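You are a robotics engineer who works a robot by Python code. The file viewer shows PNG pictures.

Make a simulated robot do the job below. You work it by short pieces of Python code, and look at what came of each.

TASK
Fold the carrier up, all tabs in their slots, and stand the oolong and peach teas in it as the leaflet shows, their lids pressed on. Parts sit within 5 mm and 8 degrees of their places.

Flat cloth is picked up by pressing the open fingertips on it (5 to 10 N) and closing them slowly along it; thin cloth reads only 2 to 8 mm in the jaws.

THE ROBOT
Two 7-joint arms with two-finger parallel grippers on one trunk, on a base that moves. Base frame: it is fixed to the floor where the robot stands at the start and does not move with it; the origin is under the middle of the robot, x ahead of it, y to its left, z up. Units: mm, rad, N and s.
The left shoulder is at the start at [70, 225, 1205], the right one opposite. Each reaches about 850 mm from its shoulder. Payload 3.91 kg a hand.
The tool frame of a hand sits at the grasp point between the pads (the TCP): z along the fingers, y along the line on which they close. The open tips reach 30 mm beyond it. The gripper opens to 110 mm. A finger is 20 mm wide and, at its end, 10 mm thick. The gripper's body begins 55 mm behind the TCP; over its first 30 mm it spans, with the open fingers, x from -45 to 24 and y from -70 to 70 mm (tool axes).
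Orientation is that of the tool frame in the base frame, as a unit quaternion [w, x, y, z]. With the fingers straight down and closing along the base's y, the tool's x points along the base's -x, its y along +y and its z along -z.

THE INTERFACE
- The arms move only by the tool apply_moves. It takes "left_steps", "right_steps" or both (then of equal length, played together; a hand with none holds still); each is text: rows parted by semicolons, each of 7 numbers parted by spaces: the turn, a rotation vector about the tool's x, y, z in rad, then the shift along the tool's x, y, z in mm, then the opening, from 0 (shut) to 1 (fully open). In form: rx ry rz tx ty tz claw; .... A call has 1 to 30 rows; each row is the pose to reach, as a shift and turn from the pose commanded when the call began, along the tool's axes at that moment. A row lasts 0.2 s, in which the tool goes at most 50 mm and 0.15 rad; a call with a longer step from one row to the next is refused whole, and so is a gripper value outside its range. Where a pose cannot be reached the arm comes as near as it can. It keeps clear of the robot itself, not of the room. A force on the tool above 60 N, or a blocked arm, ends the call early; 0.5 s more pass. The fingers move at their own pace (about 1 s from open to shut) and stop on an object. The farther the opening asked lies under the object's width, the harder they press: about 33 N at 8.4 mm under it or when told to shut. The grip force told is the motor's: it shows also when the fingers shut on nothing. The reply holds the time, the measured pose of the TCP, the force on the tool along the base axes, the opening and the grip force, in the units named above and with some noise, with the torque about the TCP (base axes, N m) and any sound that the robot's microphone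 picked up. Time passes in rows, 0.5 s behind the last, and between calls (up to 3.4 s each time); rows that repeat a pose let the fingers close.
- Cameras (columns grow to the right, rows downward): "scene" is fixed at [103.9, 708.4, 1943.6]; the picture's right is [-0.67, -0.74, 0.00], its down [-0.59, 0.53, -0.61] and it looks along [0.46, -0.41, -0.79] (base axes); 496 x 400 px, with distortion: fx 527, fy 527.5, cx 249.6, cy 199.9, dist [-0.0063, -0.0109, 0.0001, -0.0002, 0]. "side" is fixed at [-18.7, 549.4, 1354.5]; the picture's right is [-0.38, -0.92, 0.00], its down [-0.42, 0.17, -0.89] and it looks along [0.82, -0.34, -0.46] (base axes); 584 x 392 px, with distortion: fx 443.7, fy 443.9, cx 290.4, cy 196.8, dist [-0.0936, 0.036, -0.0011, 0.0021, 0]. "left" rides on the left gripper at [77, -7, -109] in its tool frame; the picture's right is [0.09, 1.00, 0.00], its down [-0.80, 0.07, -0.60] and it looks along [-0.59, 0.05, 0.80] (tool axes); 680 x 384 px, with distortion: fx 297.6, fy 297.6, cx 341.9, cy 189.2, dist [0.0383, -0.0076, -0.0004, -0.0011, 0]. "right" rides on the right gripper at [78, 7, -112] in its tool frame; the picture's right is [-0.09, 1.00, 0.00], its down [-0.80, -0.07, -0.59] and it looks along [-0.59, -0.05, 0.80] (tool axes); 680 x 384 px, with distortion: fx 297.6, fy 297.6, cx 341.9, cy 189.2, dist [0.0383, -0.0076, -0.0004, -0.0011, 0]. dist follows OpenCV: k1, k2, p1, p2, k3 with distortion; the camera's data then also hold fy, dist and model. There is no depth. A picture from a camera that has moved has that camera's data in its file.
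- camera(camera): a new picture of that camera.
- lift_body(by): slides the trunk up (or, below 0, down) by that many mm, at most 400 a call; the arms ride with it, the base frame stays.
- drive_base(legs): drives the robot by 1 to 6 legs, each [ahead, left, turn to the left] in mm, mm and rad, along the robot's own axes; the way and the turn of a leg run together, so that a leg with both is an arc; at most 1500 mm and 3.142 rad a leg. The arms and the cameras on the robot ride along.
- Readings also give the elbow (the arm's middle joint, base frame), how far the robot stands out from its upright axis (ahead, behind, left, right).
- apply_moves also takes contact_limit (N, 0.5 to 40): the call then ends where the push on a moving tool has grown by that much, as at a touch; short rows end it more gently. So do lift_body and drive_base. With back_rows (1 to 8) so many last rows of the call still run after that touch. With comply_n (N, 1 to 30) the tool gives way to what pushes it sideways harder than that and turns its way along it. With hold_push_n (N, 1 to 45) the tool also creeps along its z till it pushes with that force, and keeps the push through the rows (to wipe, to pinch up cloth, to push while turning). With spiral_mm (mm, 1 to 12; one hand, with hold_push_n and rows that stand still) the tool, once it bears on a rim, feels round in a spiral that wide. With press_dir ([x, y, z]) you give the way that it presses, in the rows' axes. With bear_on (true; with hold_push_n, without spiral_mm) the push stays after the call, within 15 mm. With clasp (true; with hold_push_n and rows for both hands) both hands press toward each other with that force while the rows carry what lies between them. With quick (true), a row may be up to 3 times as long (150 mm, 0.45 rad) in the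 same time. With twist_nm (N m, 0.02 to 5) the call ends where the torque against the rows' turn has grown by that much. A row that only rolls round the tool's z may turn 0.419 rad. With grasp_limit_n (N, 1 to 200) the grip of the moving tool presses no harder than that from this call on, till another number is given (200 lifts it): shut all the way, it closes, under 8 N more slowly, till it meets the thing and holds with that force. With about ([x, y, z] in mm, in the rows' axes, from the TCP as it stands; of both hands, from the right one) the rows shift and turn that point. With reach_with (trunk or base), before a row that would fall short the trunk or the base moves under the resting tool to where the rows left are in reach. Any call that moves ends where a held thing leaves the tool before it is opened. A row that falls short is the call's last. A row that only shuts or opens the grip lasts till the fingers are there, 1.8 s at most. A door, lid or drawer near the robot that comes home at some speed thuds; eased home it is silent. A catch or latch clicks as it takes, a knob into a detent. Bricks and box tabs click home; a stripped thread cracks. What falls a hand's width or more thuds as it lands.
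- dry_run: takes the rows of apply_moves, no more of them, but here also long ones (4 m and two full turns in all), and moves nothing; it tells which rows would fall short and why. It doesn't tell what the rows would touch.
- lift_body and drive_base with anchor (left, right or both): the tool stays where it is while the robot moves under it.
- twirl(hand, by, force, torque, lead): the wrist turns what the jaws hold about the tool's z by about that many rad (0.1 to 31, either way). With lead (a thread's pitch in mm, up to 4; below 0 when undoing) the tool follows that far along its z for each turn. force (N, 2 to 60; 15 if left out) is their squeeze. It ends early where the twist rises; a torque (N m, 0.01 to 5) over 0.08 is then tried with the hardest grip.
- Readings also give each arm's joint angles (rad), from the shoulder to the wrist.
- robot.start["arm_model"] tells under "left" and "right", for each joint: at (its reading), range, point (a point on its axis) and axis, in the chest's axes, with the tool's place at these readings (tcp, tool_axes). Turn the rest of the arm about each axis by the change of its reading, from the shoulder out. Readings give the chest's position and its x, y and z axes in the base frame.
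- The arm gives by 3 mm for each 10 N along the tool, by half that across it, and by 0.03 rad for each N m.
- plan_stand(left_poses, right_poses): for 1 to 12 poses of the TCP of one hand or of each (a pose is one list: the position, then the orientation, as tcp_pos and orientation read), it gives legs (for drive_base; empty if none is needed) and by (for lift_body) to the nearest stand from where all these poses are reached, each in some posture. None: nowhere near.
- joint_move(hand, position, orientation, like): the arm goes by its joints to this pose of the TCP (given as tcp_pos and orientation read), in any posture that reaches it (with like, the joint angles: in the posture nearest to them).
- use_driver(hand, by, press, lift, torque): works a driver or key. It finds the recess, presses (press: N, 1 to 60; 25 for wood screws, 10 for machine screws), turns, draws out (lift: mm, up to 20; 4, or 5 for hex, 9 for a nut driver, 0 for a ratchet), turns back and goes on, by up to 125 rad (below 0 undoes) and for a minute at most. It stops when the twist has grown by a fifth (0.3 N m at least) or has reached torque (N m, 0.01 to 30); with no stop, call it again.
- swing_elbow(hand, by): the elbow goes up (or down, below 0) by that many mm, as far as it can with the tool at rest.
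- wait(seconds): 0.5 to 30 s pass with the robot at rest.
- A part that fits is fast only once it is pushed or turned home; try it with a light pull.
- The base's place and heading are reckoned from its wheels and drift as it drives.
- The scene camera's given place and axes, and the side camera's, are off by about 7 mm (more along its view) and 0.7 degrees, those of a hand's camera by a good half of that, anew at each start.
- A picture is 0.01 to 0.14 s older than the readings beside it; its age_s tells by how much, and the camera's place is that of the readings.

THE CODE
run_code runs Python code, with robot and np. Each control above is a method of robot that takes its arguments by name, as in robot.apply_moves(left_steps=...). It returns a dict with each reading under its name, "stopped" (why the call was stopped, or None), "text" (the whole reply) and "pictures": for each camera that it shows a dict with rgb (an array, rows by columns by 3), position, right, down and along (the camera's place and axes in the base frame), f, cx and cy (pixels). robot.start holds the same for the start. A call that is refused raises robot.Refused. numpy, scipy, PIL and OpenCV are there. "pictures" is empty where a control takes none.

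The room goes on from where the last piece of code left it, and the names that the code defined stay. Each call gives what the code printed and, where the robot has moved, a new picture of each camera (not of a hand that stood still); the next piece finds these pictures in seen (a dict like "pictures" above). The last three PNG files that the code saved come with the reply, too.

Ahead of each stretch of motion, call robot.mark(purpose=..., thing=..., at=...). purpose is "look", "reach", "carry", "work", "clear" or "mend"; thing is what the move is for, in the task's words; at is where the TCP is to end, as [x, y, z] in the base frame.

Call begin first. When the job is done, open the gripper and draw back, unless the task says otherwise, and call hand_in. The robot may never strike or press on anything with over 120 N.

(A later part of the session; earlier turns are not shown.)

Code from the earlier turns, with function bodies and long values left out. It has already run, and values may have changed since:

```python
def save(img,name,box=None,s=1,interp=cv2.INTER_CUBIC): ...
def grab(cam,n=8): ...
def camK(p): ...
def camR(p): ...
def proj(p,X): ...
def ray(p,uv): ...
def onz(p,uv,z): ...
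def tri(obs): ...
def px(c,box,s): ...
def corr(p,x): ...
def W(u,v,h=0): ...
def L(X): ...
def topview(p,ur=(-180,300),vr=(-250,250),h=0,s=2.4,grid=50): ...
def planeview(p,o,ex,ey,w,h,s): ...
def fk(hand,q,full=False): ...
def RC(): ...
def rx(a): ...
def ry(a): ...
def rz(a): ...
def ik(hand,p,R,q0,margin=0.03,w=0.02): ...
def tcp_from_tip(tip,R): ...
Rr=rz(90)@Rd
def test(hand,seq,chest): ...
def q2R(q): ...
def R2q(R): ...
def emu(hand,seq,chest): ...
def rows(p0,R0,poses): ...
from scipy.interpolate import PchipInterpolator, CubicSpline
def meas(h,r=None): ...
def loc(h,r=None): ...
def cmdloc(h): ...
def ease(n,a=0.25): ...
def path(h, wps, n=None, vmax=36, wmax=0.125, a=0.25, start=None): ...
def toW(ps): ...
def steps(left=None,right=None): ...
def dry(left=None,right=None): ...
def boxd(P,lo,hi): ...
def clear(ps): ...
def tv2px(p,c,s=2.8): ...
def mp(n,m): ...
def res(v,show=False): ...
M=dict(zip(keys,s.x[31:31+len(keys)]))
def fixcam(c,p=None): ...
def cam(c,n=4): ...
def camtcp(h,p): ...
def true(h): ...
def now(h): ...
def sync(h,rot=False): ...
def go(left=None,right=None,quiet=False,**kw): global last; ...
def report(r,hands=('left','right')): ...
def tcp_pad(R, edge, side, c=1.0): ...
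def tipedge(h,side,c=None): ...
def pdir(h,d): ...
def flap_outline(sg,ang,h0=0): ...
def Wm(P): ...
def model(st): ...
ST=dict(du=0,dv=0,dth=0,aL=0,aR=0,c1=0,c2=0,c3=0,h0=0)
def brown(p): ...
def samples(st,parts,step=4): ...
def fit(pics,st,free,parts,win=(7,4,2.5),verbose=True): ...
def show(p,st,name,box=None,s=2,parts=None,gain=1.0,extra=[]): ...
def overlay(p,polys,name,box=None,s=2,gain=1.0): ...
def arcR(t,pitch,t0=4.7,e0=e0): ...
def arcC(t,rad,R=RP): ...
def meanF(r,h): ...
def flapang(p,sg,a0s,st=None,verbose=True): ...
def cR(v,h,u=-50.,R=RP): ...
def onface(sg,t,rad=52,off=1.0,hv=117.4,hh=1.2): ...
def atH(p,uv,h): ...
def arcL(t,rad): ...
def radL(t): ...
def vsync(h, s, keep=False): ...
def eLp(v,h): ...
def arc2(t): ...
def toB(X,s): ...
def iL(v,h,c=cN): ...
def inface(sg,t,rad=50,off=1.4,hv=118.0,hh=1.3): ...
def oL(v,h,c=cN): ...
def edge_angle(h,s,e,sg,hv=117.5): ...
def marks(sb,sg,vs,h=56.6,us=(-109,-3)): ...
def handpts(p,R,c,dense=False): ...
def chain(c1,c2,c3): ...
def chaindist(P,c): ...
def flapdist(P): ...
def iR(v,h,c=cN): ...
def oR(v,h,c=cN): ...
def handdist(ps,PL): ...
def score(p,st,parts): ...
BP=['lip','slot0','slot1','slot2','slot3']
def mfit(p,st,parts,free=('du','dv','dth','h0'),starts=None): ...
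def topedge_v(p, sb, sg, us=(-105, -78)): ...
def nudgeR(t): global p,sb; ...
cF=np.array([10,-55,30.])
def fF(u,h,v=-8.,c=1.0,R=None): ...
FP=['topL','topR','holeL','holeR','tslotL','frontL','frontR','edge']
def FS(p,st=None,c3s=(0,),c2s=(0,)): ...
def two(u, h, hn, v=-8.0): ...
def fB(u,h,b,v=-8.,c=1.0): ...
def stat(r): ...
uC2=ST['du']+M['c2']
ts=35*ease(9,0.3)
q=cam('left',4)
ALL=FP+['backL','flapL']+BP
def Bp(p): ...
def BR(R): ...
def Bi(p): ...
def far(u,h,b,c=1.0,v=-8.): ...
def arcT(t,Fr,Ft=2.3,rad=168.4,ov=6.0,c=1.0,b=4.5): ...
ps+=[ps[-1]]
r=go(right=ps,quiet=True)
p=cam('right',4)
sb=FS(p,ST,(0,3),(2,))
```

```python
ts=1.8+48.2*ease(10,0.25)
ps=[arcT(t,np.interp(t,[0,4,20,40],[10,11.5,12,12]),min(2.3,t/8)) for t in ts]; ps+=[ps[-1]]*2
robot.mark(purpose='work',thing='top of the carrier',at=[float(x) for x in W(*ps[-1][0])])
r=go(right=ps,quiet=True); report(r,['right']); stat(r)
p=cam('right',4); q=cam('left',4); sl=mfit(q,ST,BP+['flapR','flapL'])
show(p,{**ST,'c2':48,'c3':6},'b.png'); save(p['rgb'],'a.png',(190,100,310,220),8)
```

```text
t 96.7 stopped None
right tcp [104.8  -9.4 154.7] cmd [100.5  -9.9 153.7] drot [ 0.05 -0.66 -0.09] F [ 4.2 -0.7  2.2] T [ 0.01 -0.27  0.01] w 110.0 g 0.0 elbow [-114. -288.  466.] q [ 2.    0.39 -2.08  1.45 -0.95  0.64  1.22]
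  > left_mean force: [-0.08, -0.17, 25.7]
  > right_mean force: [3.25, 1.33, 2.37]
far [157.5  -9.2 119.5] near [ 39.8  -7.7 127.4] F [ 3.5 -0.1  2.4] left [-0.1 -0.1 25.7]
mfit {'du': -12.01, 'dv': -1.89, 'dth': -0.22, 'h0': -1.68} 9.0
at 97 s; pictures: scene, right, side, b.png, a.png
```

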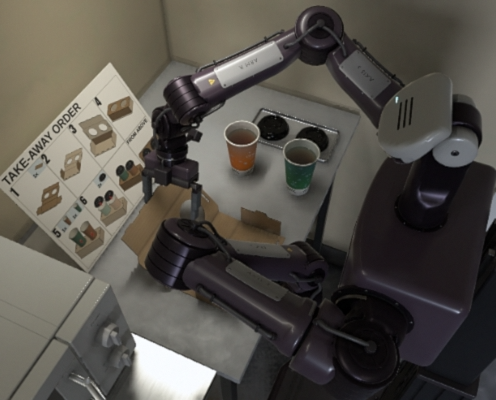

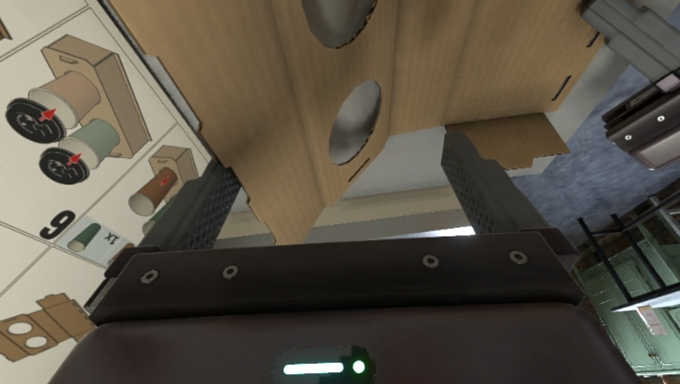

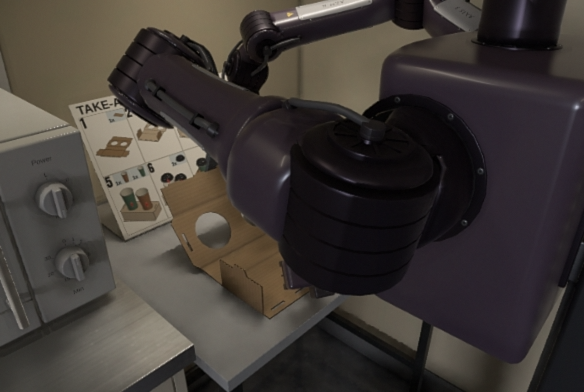

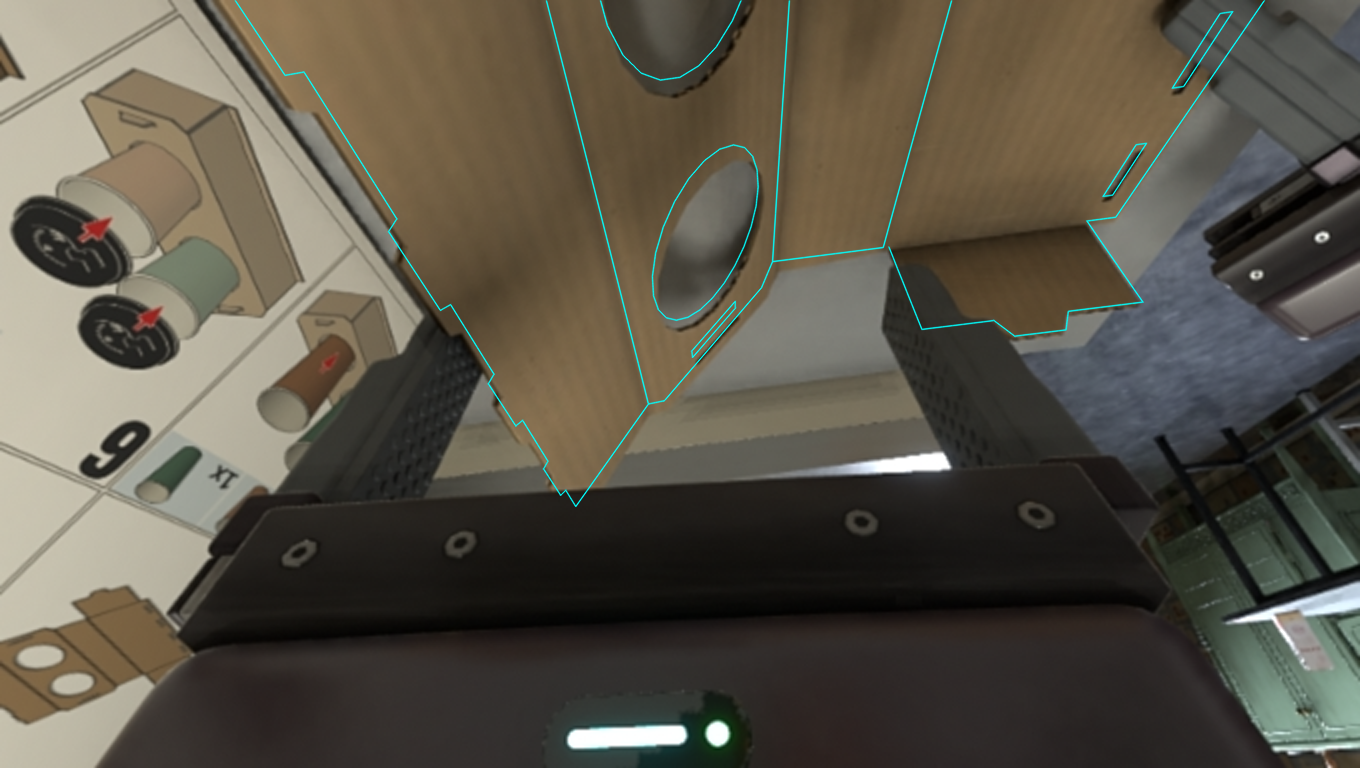

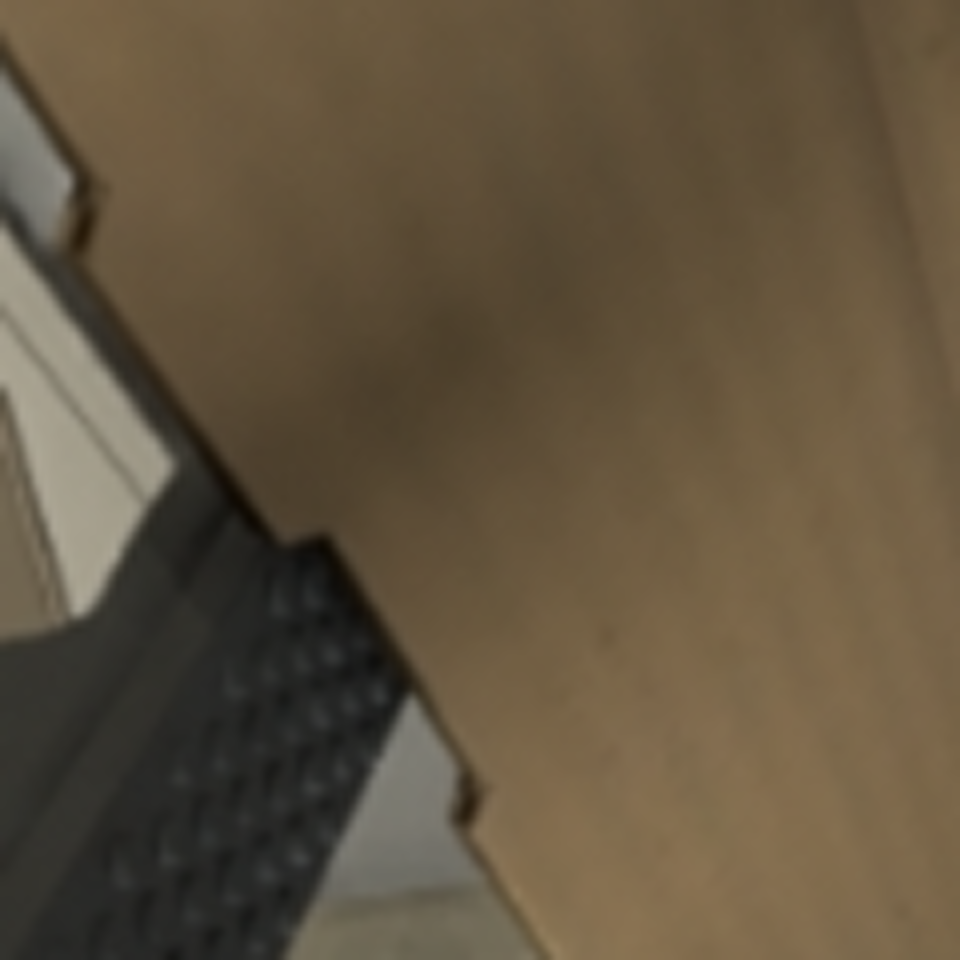

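```python
ST.update(du=-11.2,dv=0.0,dth=-0.55)
wps=[far(140,126,4,1.0),far(105,127.5,2,0.62),far(72,127,0,0.2)]
# far-corner path with the opening shrinking on the way
def farpath(pts,n,a=0.3,lead=1):
    P=np.array(pts,float); d=np.r_[0,np.cumsum(np.maximum(np.hypot(np.hypot(*np.diff(P[:,:2],axis=0).T),np.abs(np.diff(P[:,2]))*2.5),0.1))]
    Q=PchipInterpolator(d,P)(np.clip(ease(n,a)*d[-1],0,d[-1])); ps=[far(*q) for q in Q]
    cs=[x[2] for x in ps]; cs=cs[lead:]+[cs[-1]]*lead
    return [(x[0],x[1],float(c)) for x,c in zip(ps,cs)]
pc,Rc=cmdloc('right'); c0=Bi(pc+Rc@cF); print(c0)
ps=farpath([(c0[0],c0[2],4.5,1.0),(140,126,4,0.92),(105,127.5,2,0.55),(72,127,0,0.14)],12); ps+=[ps[-1]]
PL=handpts(*now('left'),0); print(handdist(ps,PL)); dry(right=ps)
robot.mark(purpose='work',thing='top of the carrier',at=[float(x) for x in W(*ps[-1][0])])
r=go(right=ps,quiet=True); report(r,['right'])
p=cam('right',4); show(p,{**ST,'c2':85,'c3':5},'b.png')
```

```text
[164.15343676  -8.07404798 117.83165772]
116
dry: every row is in reach
t 99.4 stopped None
right tcp [ 54.7  -8.3 158.5] cmd [ 53.   -9.5 158.6] drot [ 0.08  0.08 -0.08] F [ 1.3 -0.6 -0.4] T [-0.02  0.04 -0.02] w 15.5 g 0.3 elbow [-133. -325.  470.] q [ 2.05  0.52 -2.04  1.73 -0.93  0.48  1.33]
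at 99 s; pictures: scene, right, side, b.png
```

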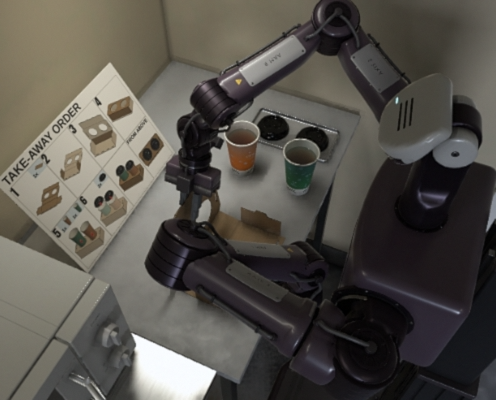

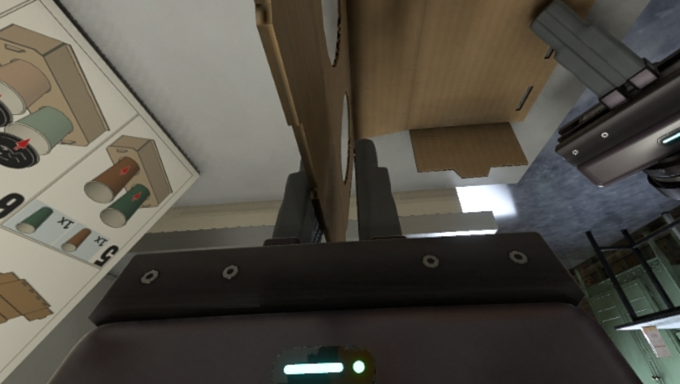

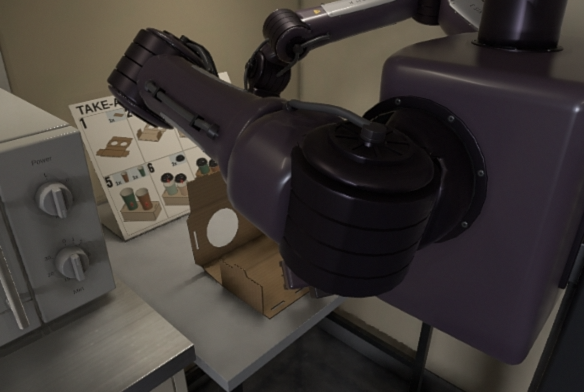

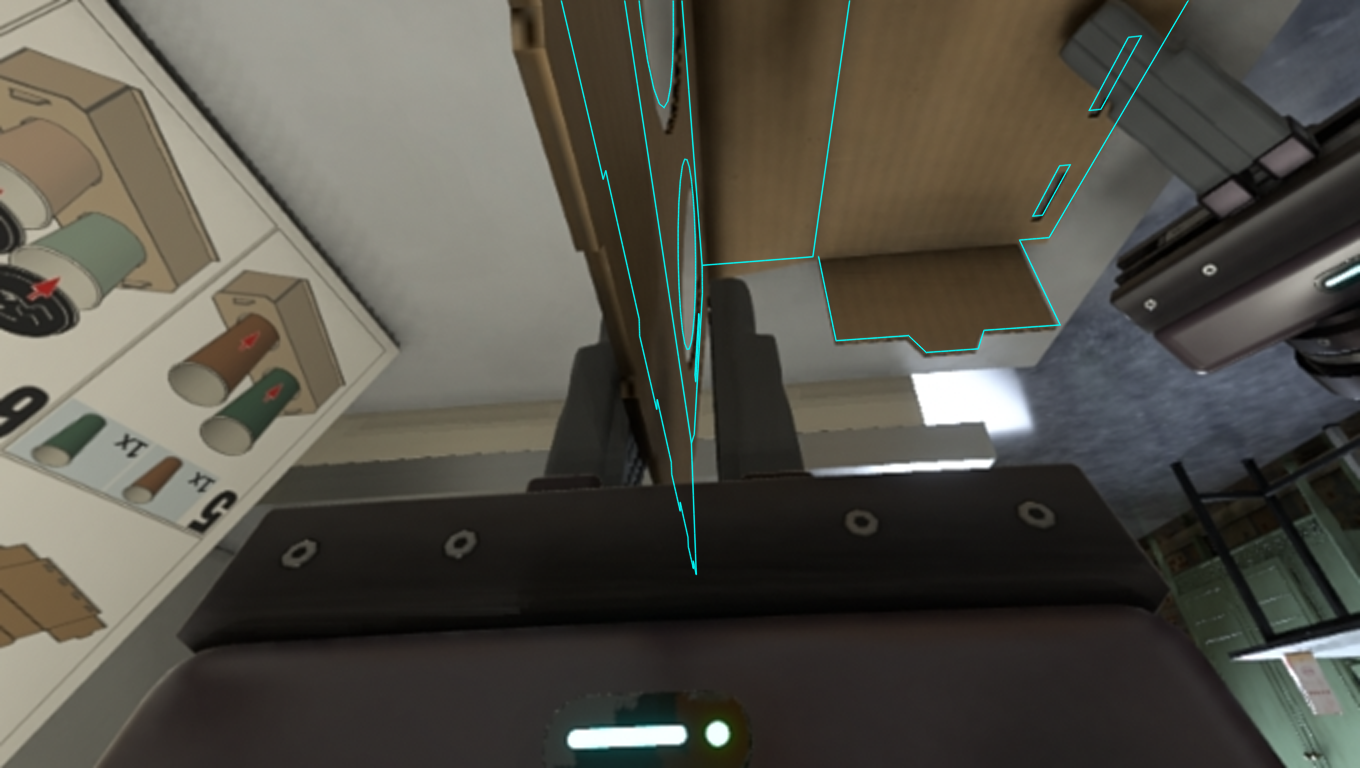

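```python
import inspect
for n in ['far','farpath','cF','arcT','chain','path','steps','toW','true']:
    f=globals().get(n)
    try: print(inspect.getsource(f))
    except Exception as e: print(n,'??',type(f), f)
print(now('right')[0],cmdloc('right')[0]); print(now('left')[0],cmdloc('left')[0])
ps_=cam('side'); pc_=cam('scene'); pr_=cam('right'); pl_=cam('left')
save(ps_['rgb'],'a.png',None,2); save(pr_['rgb'],'b.png',None,1.6); save(pl_['rgb'],'c.png',None,1.6)
```

```text
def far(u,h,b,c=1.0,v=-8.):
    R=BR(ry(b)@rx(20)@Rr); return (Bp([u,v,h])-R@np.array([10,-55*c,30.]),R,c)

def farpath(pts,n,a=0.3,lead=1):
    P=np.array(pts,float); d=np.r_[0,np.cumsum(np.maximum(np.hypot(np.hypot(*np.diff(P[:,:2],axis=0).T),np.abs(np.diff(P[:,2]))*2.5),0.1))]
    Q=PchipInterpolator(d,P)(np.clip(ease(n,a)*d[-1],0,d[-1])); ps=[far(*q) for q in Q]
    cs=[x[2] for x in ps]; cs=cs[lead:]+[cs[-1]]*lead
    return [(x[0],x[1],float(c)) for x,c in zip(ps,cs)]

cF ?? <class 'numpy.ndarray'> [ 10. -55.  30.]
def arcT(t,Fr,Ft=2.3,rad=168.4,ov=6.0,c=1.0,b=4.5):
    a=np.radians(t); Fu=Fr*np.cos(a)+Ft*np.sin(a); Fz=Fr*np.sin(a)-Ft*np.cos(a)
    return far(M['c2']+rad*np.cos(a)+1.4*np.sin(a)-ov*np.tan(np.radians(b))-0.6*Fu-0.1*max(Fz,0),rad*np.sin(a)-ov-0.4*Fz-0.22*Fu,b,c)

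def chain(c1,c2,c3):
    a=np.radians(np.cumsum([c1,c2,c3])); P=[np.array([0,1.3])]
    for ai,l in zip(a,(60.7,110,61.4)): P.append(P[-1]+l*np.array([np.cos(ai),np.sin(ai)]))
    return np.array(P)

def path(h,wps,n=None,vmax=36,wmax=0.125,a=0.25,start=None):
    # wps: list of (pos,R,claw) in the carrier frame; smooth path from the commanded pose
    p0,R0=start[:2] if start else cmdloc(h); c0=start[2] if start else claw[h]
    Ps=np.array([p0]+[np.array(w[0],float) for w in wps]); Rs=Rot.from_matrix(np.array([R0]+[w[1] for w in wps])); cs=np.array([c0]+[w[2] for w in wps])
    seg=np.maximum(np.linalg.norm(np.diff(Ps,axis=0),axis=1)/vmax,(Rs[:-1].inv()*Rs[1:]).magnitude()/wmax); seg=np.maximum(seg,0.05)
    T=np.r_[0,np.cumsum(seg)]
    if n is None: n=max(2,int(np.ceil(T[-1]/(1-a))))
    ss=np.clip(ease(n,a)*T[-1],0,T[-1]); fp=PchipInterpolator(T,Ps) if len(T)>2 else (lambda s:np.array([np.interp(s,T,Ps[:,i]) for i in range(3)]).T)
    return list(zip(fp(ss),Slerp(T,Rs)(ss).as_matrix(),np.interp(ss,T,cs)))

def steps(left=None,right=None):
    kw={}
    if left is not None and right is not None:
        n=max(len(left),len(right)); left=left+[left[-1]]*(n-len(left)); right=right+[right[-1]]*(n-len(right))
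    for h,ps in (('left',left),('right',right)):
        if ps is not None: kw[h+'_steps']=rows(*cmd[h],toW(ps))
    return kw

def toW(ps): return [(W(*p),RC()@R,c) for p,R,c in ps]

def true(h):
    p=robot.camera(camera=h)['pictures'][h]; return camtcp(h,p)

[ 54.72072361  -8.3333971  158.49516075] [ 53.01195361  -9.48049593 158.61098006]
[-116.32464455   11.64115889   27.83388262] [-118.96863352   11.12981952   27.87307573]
at 99 s; pictures: a.png, b.png, c.png
```

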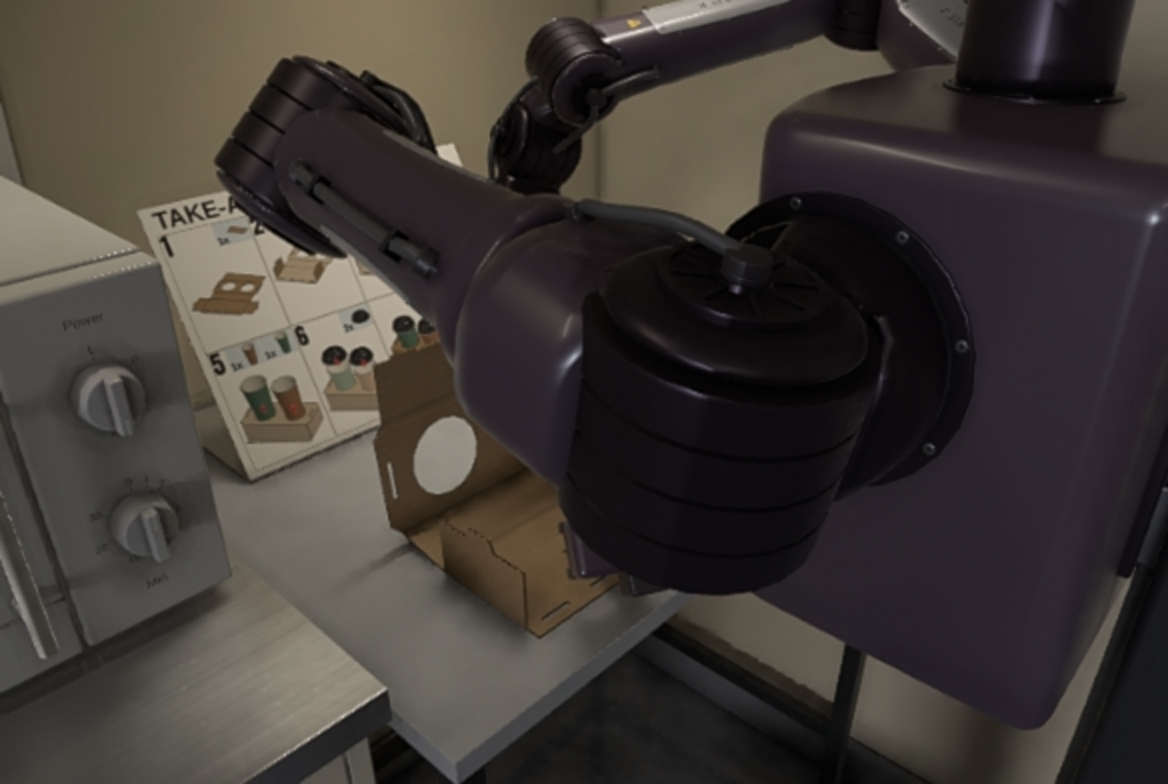

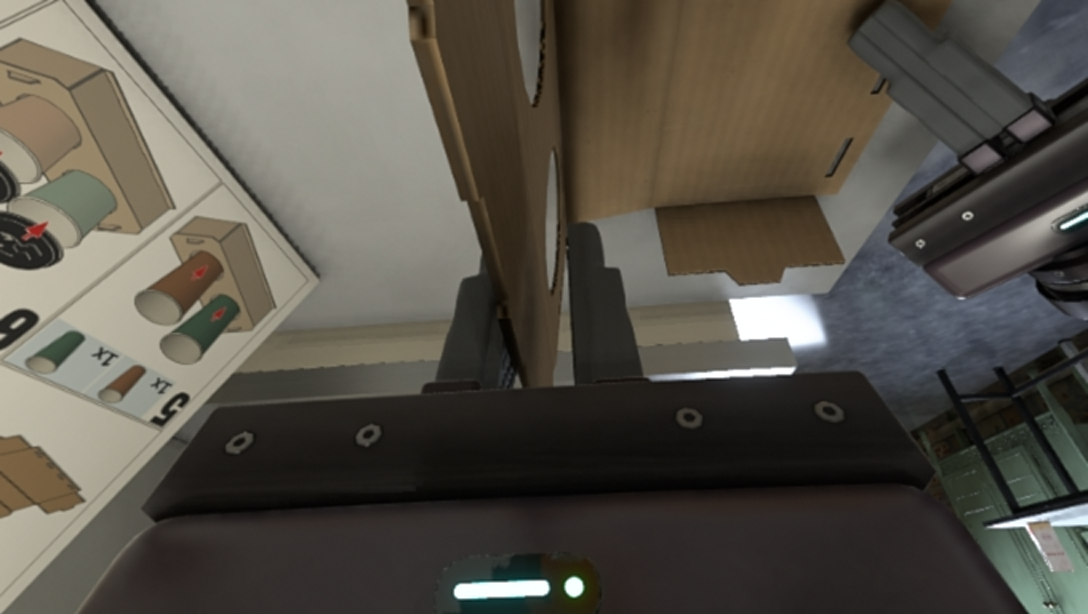

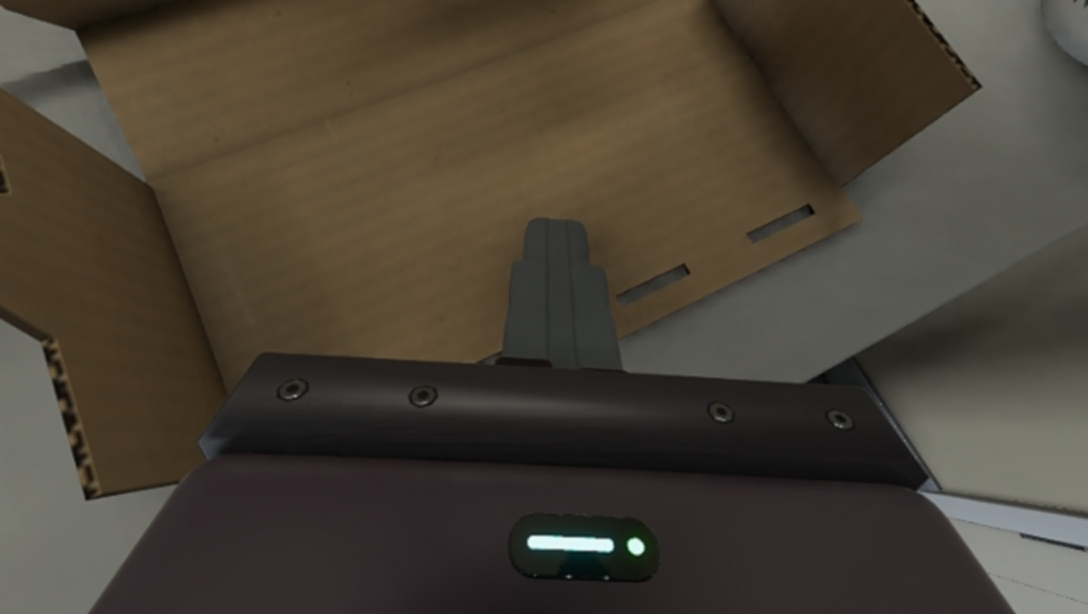

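```python
print(BP,FP,ALL)
s0={**ST,'c1':3,'c2':84,'c3':0}
show(ps_,s0,'a.png',(160,150,340,330),5,gain=1.6)
show(pr_,s0,'b.png',(220,0,600,260),3,gain=1.3)
show(pl_,s0,'c.png',None,1.7,gain=1.4)
```

```text
['lip', 'slot0', 'slot1', 'slot2', 'slot3'] ['topL', 'topR', 'holeL', 'holeR', 'tslotL', 'frontL', 'frontR', 'edge'] ['topL', 'topR', 'holeL', 'holeR', 'tslotL', 'frontL', 'frontR', 'edge', 'backL', 'flapL', 'lip', 'slot0', 'slot1', 'slot2', 'slot3']
at 99 s; pictures: a.png, b.png, c.png
```

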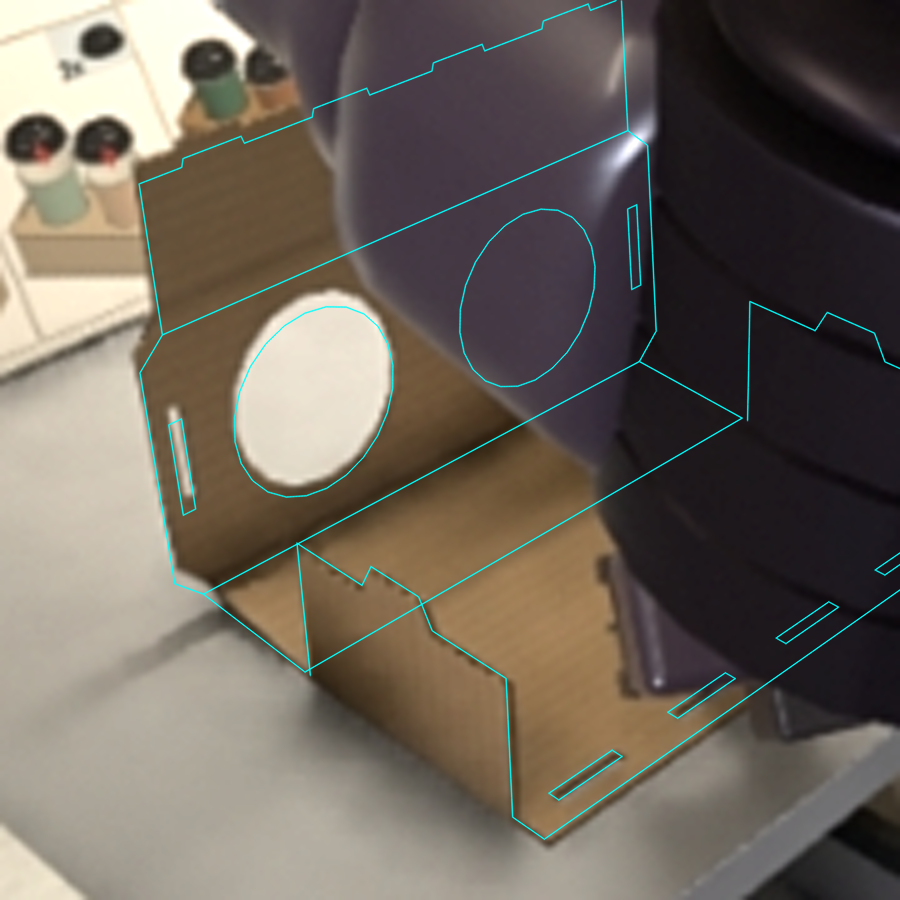

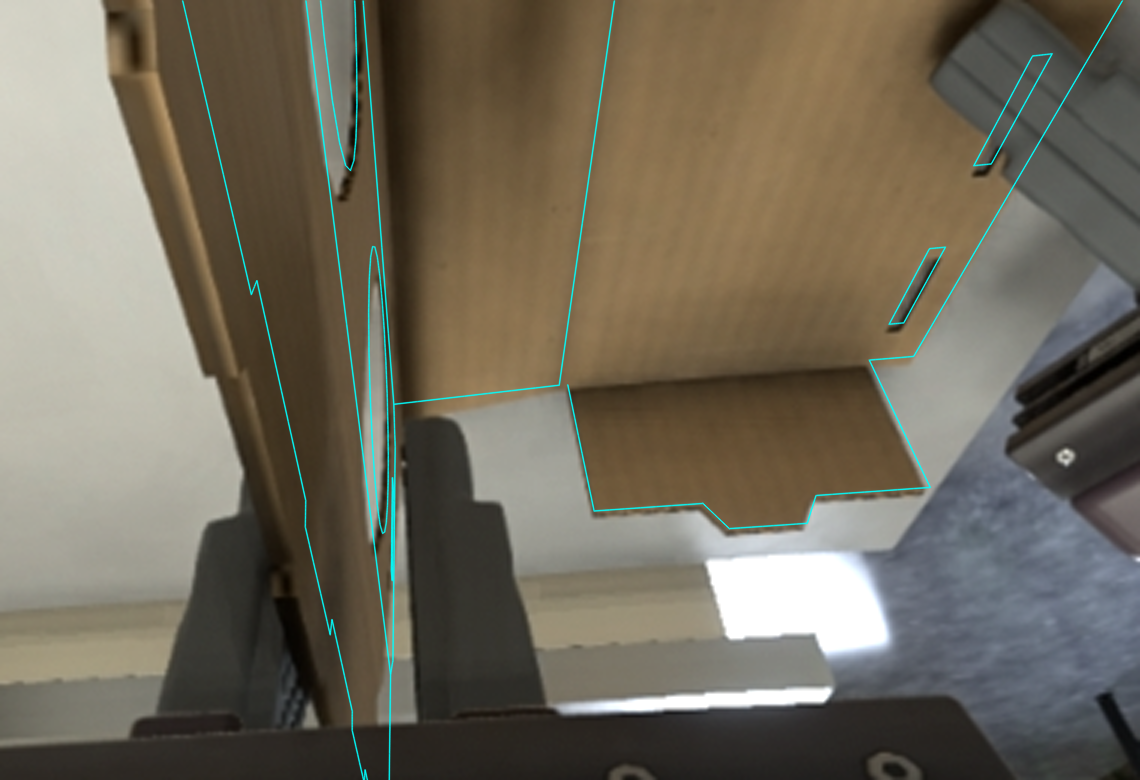

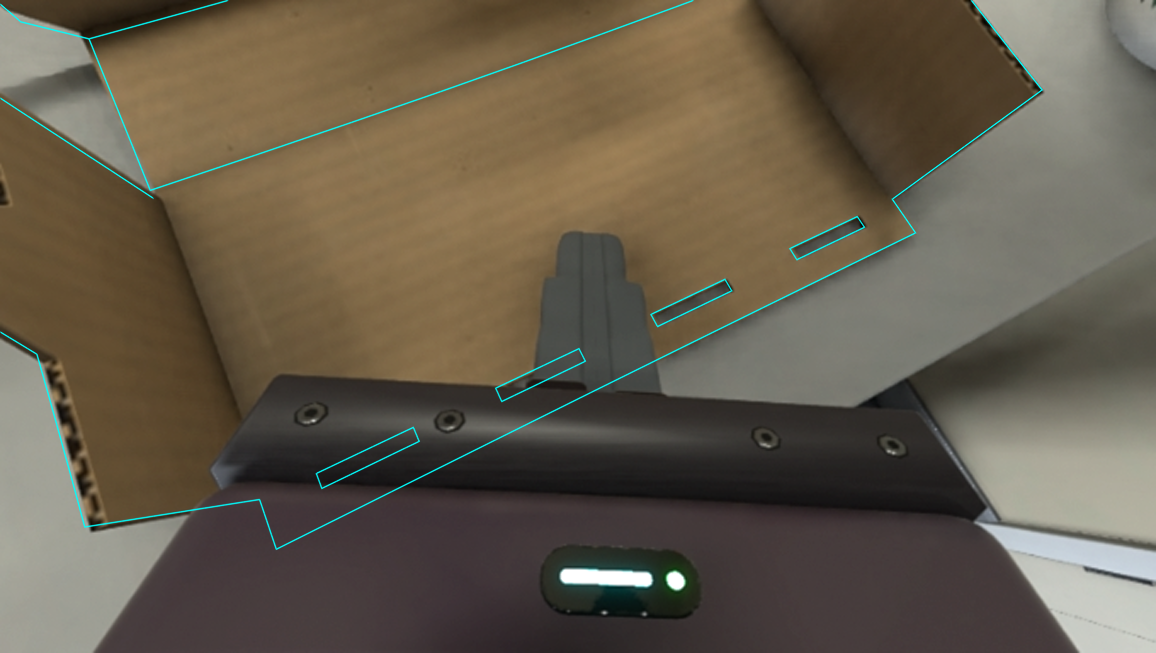

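```python
s0={**ST,'c1':9,'c2':77,'c3':0}
sb=fit([ps_],s0,['du','dv','h0'],['lip','slot0','flapL'])
s1=fit([ps_],sb,['c1','c2','c3'],['topL','holeL','tslotL','frontL','backL'])
sr=fit([pr_],{**s0},['du','dv','h0'],['lip','slot0','flapL'])
for c3 in (0,-3):
    s2=fit([pr_],{**sr,'c1':s1['c1'],'c2':s1['c2'],'c3':c3},['c1','c2','c3'],['backL','holeL','holeR','edge'])
sl=fit([pl_],{**s0},['du','dv','h0','dth','c1'],['lip','slot2','slot3','backL','flapR'])
show(ps_,s1,'a.png',(160,150,340,330),5,gain=1.6)
show(pr_,s2,'b.png',(220,0,600,260),3,gain=1.3)
print(chain(s1['c1'],s1['c2'],s1['c3']).round(1)); print(chain(s2['c1'],s2['c2'],s2['c3']).round(1)); print(Bi(now('right')[0]))
```

```text
{'du': -17.58, 'dv': 4.34, 'h0': 3.73} n 31 med 0.1
{'c1': 10.31, 'c2': 75.57, 'c3': 1.19} n 105 med 0.47
{'du': -11.87, 'dv': 4.05, 'h0': -0.46} n 86 med 0.13
{'c1': 4.76, 'c2': 79.81, 'c3': 0.7} n 92 med 0.4
{'c1': 5.73, 'c2': 78.64, 'c3': 1.45} n 88 med 0.34
{'du': -11.82, 'dv': -0.69, 'h0': -0.62, 'dth': -0.4, 'c1': 8.63} n 85 med 0.31
[[  0.    1.3]
 [ 59.7  12.2]
 [ 67.6 121.9]
 [ 70.8 183.2]]
[[  0.    1.3]
 [ 60.4   7.4]
 [ 71.2 116.8]
 [ 75.7 178.1]]
[ 65.99768008  -7.70022935 158.49516075]
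at 99 s; pictures: a.png, b.png
```

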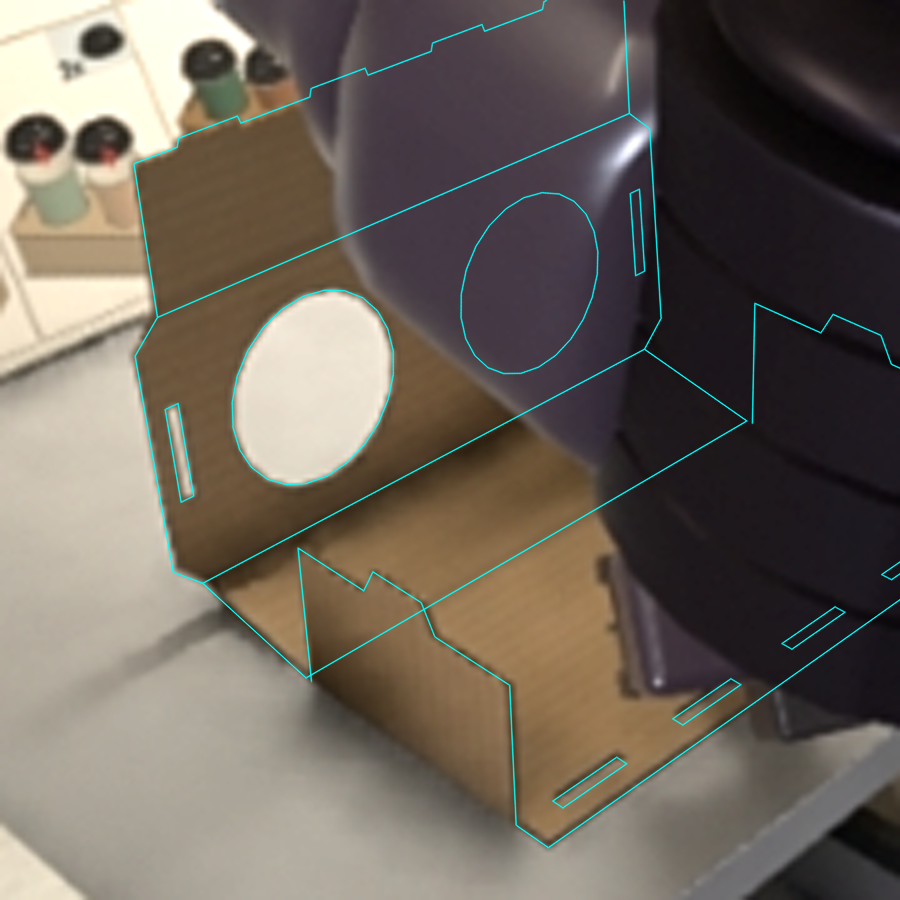

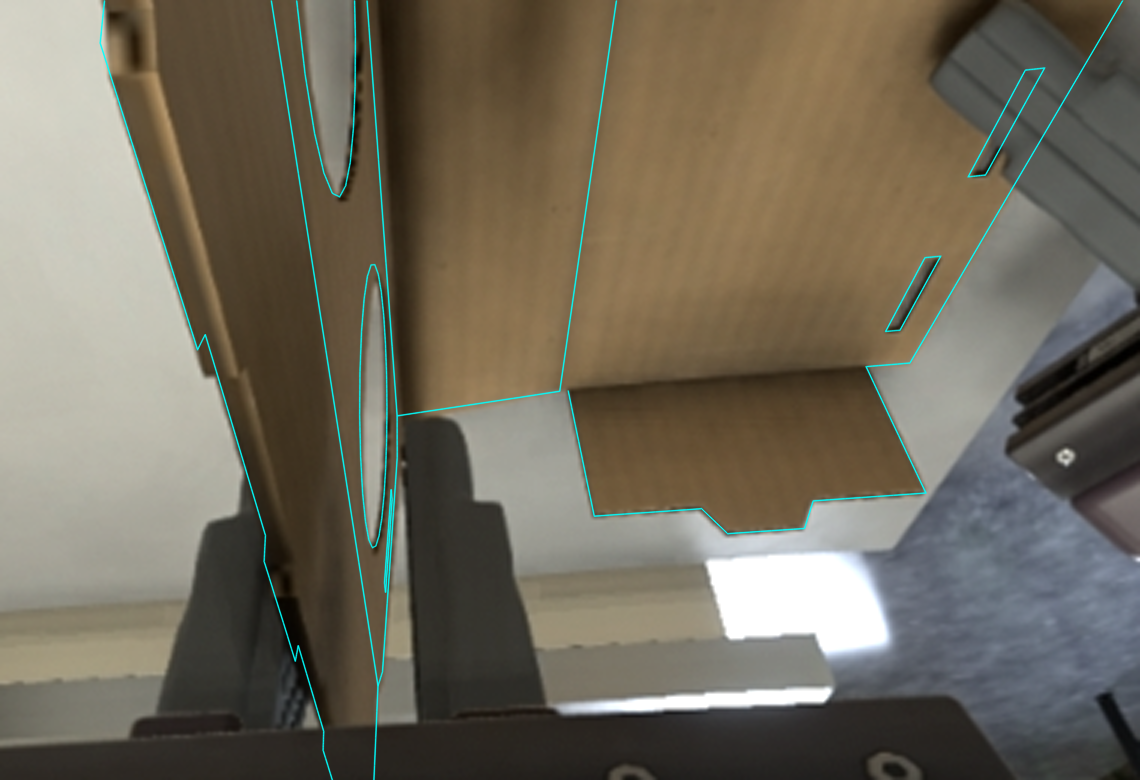

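```python
Rp=BR(rx(20)@Rr)
p0=cmdloc('right')[0]; tgt=p0+np.array([6,0,24.])
robot.mark(purpose='reach',thing='front wall of the carrier',at=[float(x) for x in W(*tgt)])
ps=path('right',[(tgt,Rp,0.14)],n=4)
r=go(right=ps)
ps_=cam('side'); pr_=cam('right'); pl_=cam('left')
s0={**ST,'c1':18,'c2':66,'c3':0}
def startsC(c1s,phis,c3=0): return [dict(c1=a,c2=p-a,c3=c3) for a in c1s for p in phis]
def cfit(p,st,parts,cands,free=('c1','c2','c3')):
    best=None
    for d in cands:
        try: s=fit([p],{**st,**d},list(free),parts,verbose=False)
        except Exception as e: continue
        sc=score(p,s,parts)
        if best is None or sc>best[0]: best=(sc,s)
    s=best[1]; print('cfit',{k:round(float(s[k]),2) for k in free},round(best[0],1),chain(s['c1'],s['c2'],s['c3'])[2:].round(1).tolist()); return s
sb=fit([ps_],s0,['du','dv'],['lip','slot0','flapL'])
s1=cfit(ps_,sb,['topL','holeL','tslotL','frontL','backL'],startsC((8,14,20,26,32),(80,84,88)))
sr=fit([pr_],{**s0,'dv':4},['du','dv','h0'],['lip','slot0','flapL'])
s2=cfit(pr_,sr,['backL','holeL','holeR','edge'],startsC((8,14,20,26,32),(80,82,84,86)))
show(ps_,s1,'a.png',(160,130,340,330),4,gain=1.6)
show(pr_,s2,'b.png',(220,0,600,260),3,gain=1.3)
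print(Bi(now('right')[0]))
```

```text
t 100.5 stopped None
left tcp [-116.4   11.7   27.8] cmd [-119.    11.1   27.9] drot [-1.31 -1.06 -0.16] F [ 0.1  0.4 25.6] T [-0.2  -0.38  0.01] w 0.1 g 23.8 elbow [-84. 229. 395.] q [ 1.75 -0.07 -2.27  2.3  -1.07 -1.19  0.23]
right tcp [ 59.8  -9.8 182.9] cmd [ 59.   -9.5 182.6] drot [0.03 0.05 0.06] F [ 0.7 -0.4 -0.3] T [-0.02 -0.02  0.  ] w 15.5 g 0.0 elbow [-136. -320.  482.] q [ 2.09  0.52 -2.02  1.7  -0.96  0.53  1.32]
{'du': -14.95, 'dv': 1.94} n 31 med 0.11
cfit {'c1': 14.58, 'c2': 68.59, 'c3': 1.49} 10.1 [[71.8, 125.8], [77.5, 186.9]]
{'du': -13.27, 'dv': 2.53, 'h0': 0.01} n 83 med 0.13
cfit {'c1': 8.22, 'c2': 74.87, 'c3': -1.19} 9.2 [[73.3, 119.2], [82.0, 180.0]]
[ 71.07456894  -9.10315039 182.89838077]
at 101 s; pictures: scene, right, side, a.png, b.png
```

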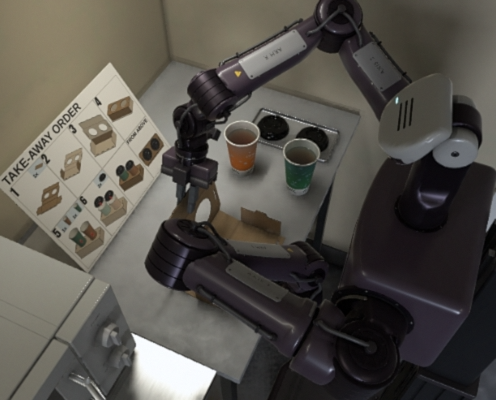

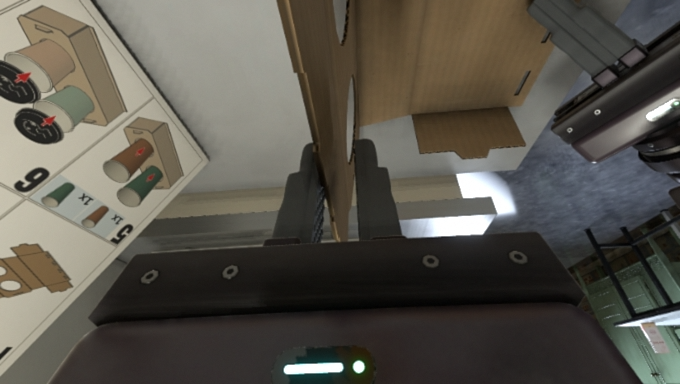

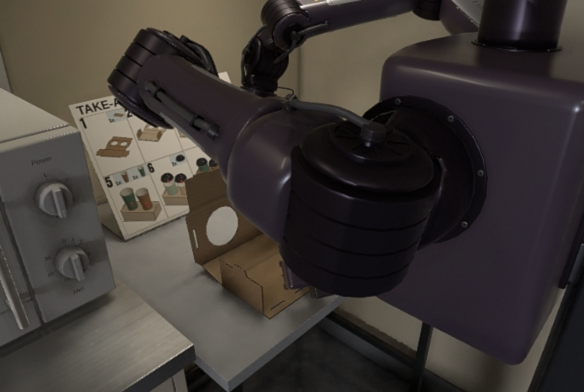

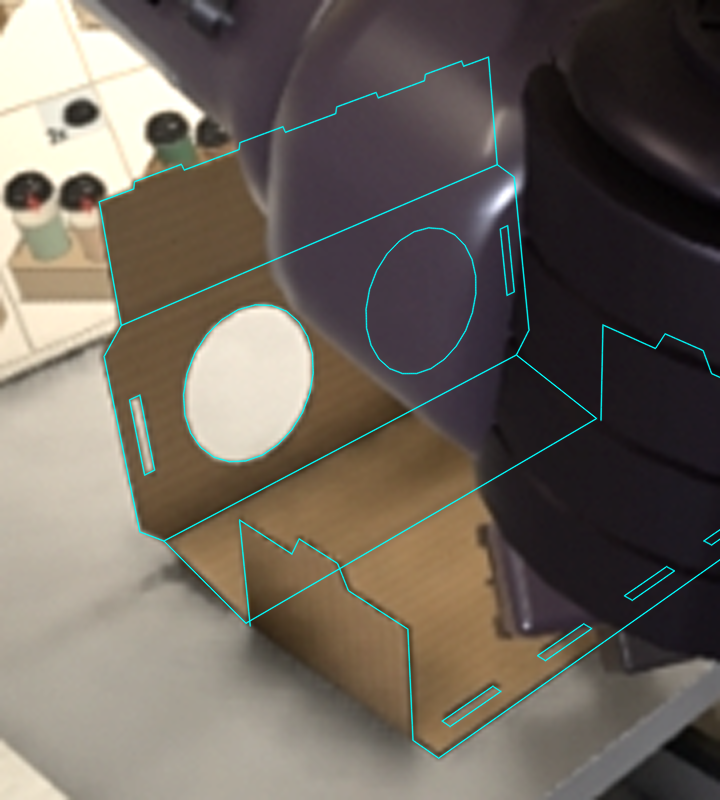

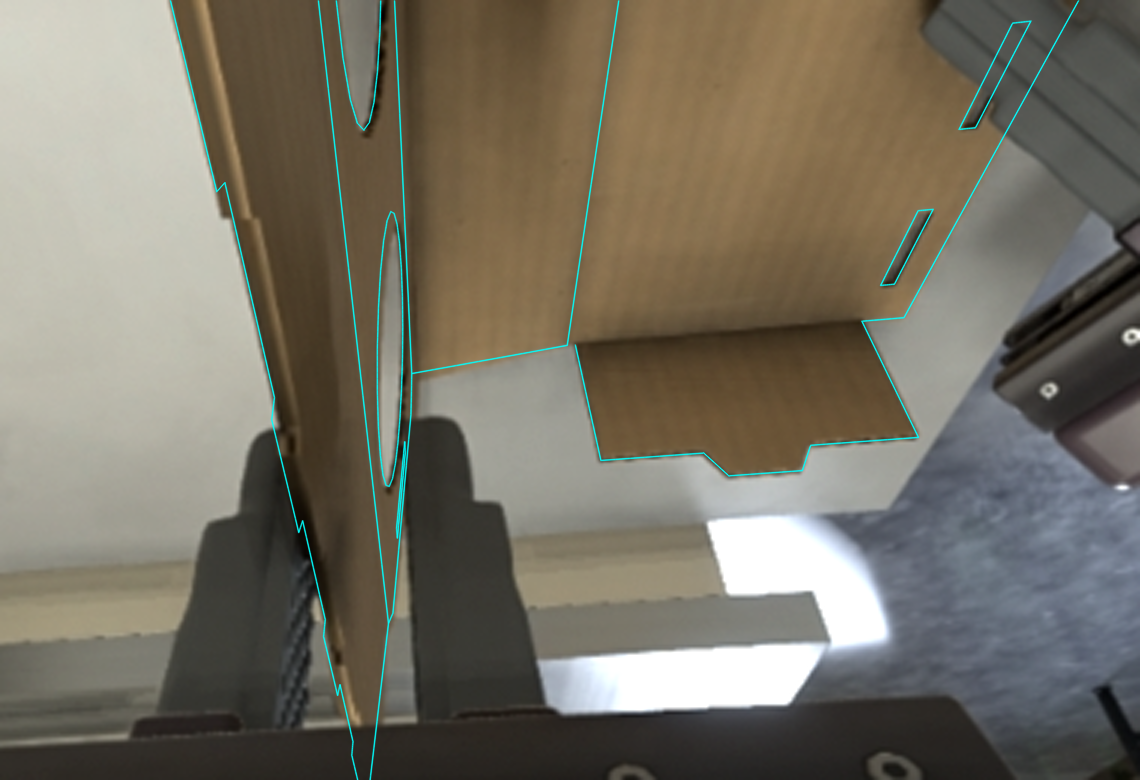

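```python
sl=cfit(pl_,{**ST,'du':-11.8,'dv':-0.7,'h0':-0.6,'dth':-0.4},['backL','topL'],startsC((8,12,16,20),(83,)),free=('c1',))
Dw=59.0; vw=-9.0
def wall(hu,hh,be,c=0.0,D=None,v=None):
    D=Dw if D is None else D; v=vw if v is None else v
    return (Bp([hu,v,hh])+BR(ry(be))@np.array([0,0,D]),BR(ry(be)@rx(20)@Rr),c)
print(wall(73,124,0)[0], cmdloc('right')[0])
def carry_pt(s):   # s 0..1: hinge from now to flat on the table
    c1=13.5*(1-s)**1.3; phi=82.3*(1-s)+0.6*s
    K=chain(c1,phi-c1,0); return K[2]
S=ease(9,0.3); pc=[wall(*carry_pt(s),-12*max(0,(s-0.6)/0.4)**2) for s in S]
hu,hh=carry_pt(1.0); print(carry_pt(0),hu,hh)
pt=[wall(hu,hh,-12-34*s) for s in ease(7,0.3)]
PL=handpts(*now('left'),0)
print(clear(pc+pt),handdist(pc+pt,PL),[round(flapdist(np.array([Bi(x) for x in handpts(*p)]))) for p in pt[-2:]])
dry(right=[wall(73,124,0)]+pc+pt)
```

```text
cfit {'c1': 12.13} 1.4 [[72.5, 123.3], [79.9, 184.2]]
[ 61.7102442   -9.70032428 183.        ] [ 59.01195361  -9.48049593 182.61098006]
[ 73.76133456 124.47828555] 170.69396863020634 2.451896252787037
{'mw': 276, 'counter': 252, 'table': 17, 'leaflet': 91, 'wall': 449, 'green': 129, 'orange': 72} 91 [42, 42]
dry: every row is in reach
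at 101 s; pictures: scene, side
```

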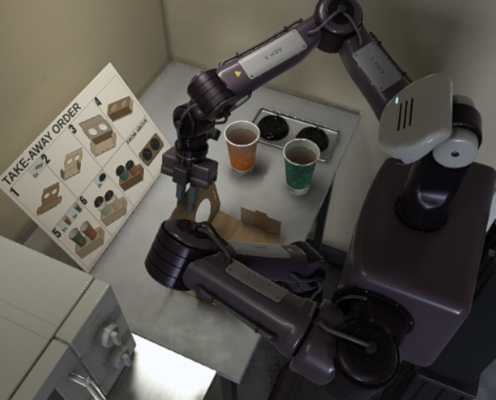

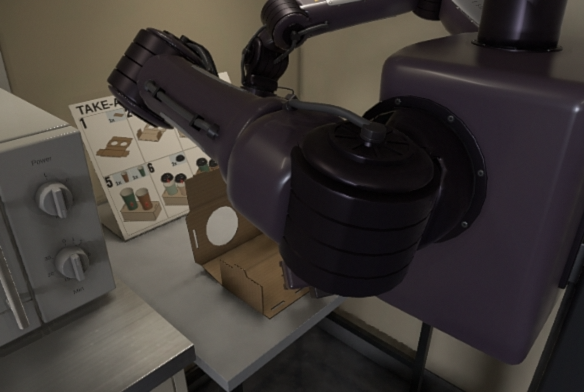

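```python
tg=wall(73,124,0)
robot.mark(purpose='reach',thing='front wall of the carrier',at=[float(x) for x in W(*tg[0])])
r=go(right=[tg,tg,tg,tg])
print([k for k in r.keys()])
ps_=cam('side'); pr_=cam('right'); pl_=cam('left')
s1=cfit(ps_,sb,['topL','holeL','tslotL','frontL','backL'],startsC((10,14),(82,84),6))
sr=fit([pr_],{**s0,'dv':3},['du','dv','h0'],['lip','slot0','flapL'])
s2=cfit(pr_,sr,['backL','holeL','holeR','edge'],startsC((10,14),(82,84),6))
show(pr_,s2,'b.png',(220,0,600,260),3,gain=1.3)
print(Bi(now('right')[0]))
```

```text
t 101.4 stopped None
left tcp [-116.4   11.6   27.8] cmd [-119.    11.1   27.9] drot [-1.32 -1.07 -0.15] F [ 0.6  0.4 25.5] T [-0.23 -0.38 -0.03] w 0.1 g 23.6 elbow [-84. 229. 395.] q [ 1.75 -0.07 -2.27  2.3  -1.07 -1.19  0.23]
right tcp [ 62.4  -9.8 182.5] cmd [ 61.7  -9.7 183. ] drot [-0.01  0.23  0.02] F [0.7 0.8 0.3] T [-0.    0.07  0.01] w 2.2 g 32.9 elbow [-138. -318.  481.] q [ 2.09  0.51 -2.02  1.69 -0.96  0.54  1.31]
  > left_mean force: [0.1, -0.02, 25.2]
  > right_mean force: [0.56, 0.61, -0.28]
['stopped', 'text', 't', 'left_tcp_pos', 'left_orientation', 'left_wrist_force', 'left_mean force', 'left_still pressing with', 'left_ft_torque', 'left_gripper_width', 'left_grasp_force', 'left_joint angles', 'left_elbow', 'right_tcp_pos', 'right_orientation', 'right_wrist_force', 'right_mean force', 'right_ft_torque', 'right_gripper_width', 'right_grasp_force', 'right_joint angles', 'right_elbow', "right joints allow a turn about the tool's z of", 'trunk travel left (down, up)', 'robot x, y, heading', 'stands out', 'chest position', 'chest axes', 'pictures']
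cfit {'c1': 13.61, 'c2': 69.51, 'c3': 5.38} 10.4 [[72.2, 124.8], [73.8, 186.2]]
{'du': -12.95, 'dv': 1.7, 'h0': -0.8} n 83 med 0.13
cfit {'c1': 8.16, 'c2': 74.85, 'c3': 3.45} 7.5 [[73.5, 119.1], [77.3, 180.4]]
[ 73.65619505  -9.06393346 182.50640281]
at 101 s; pictures: scene, right, side, b.png
```

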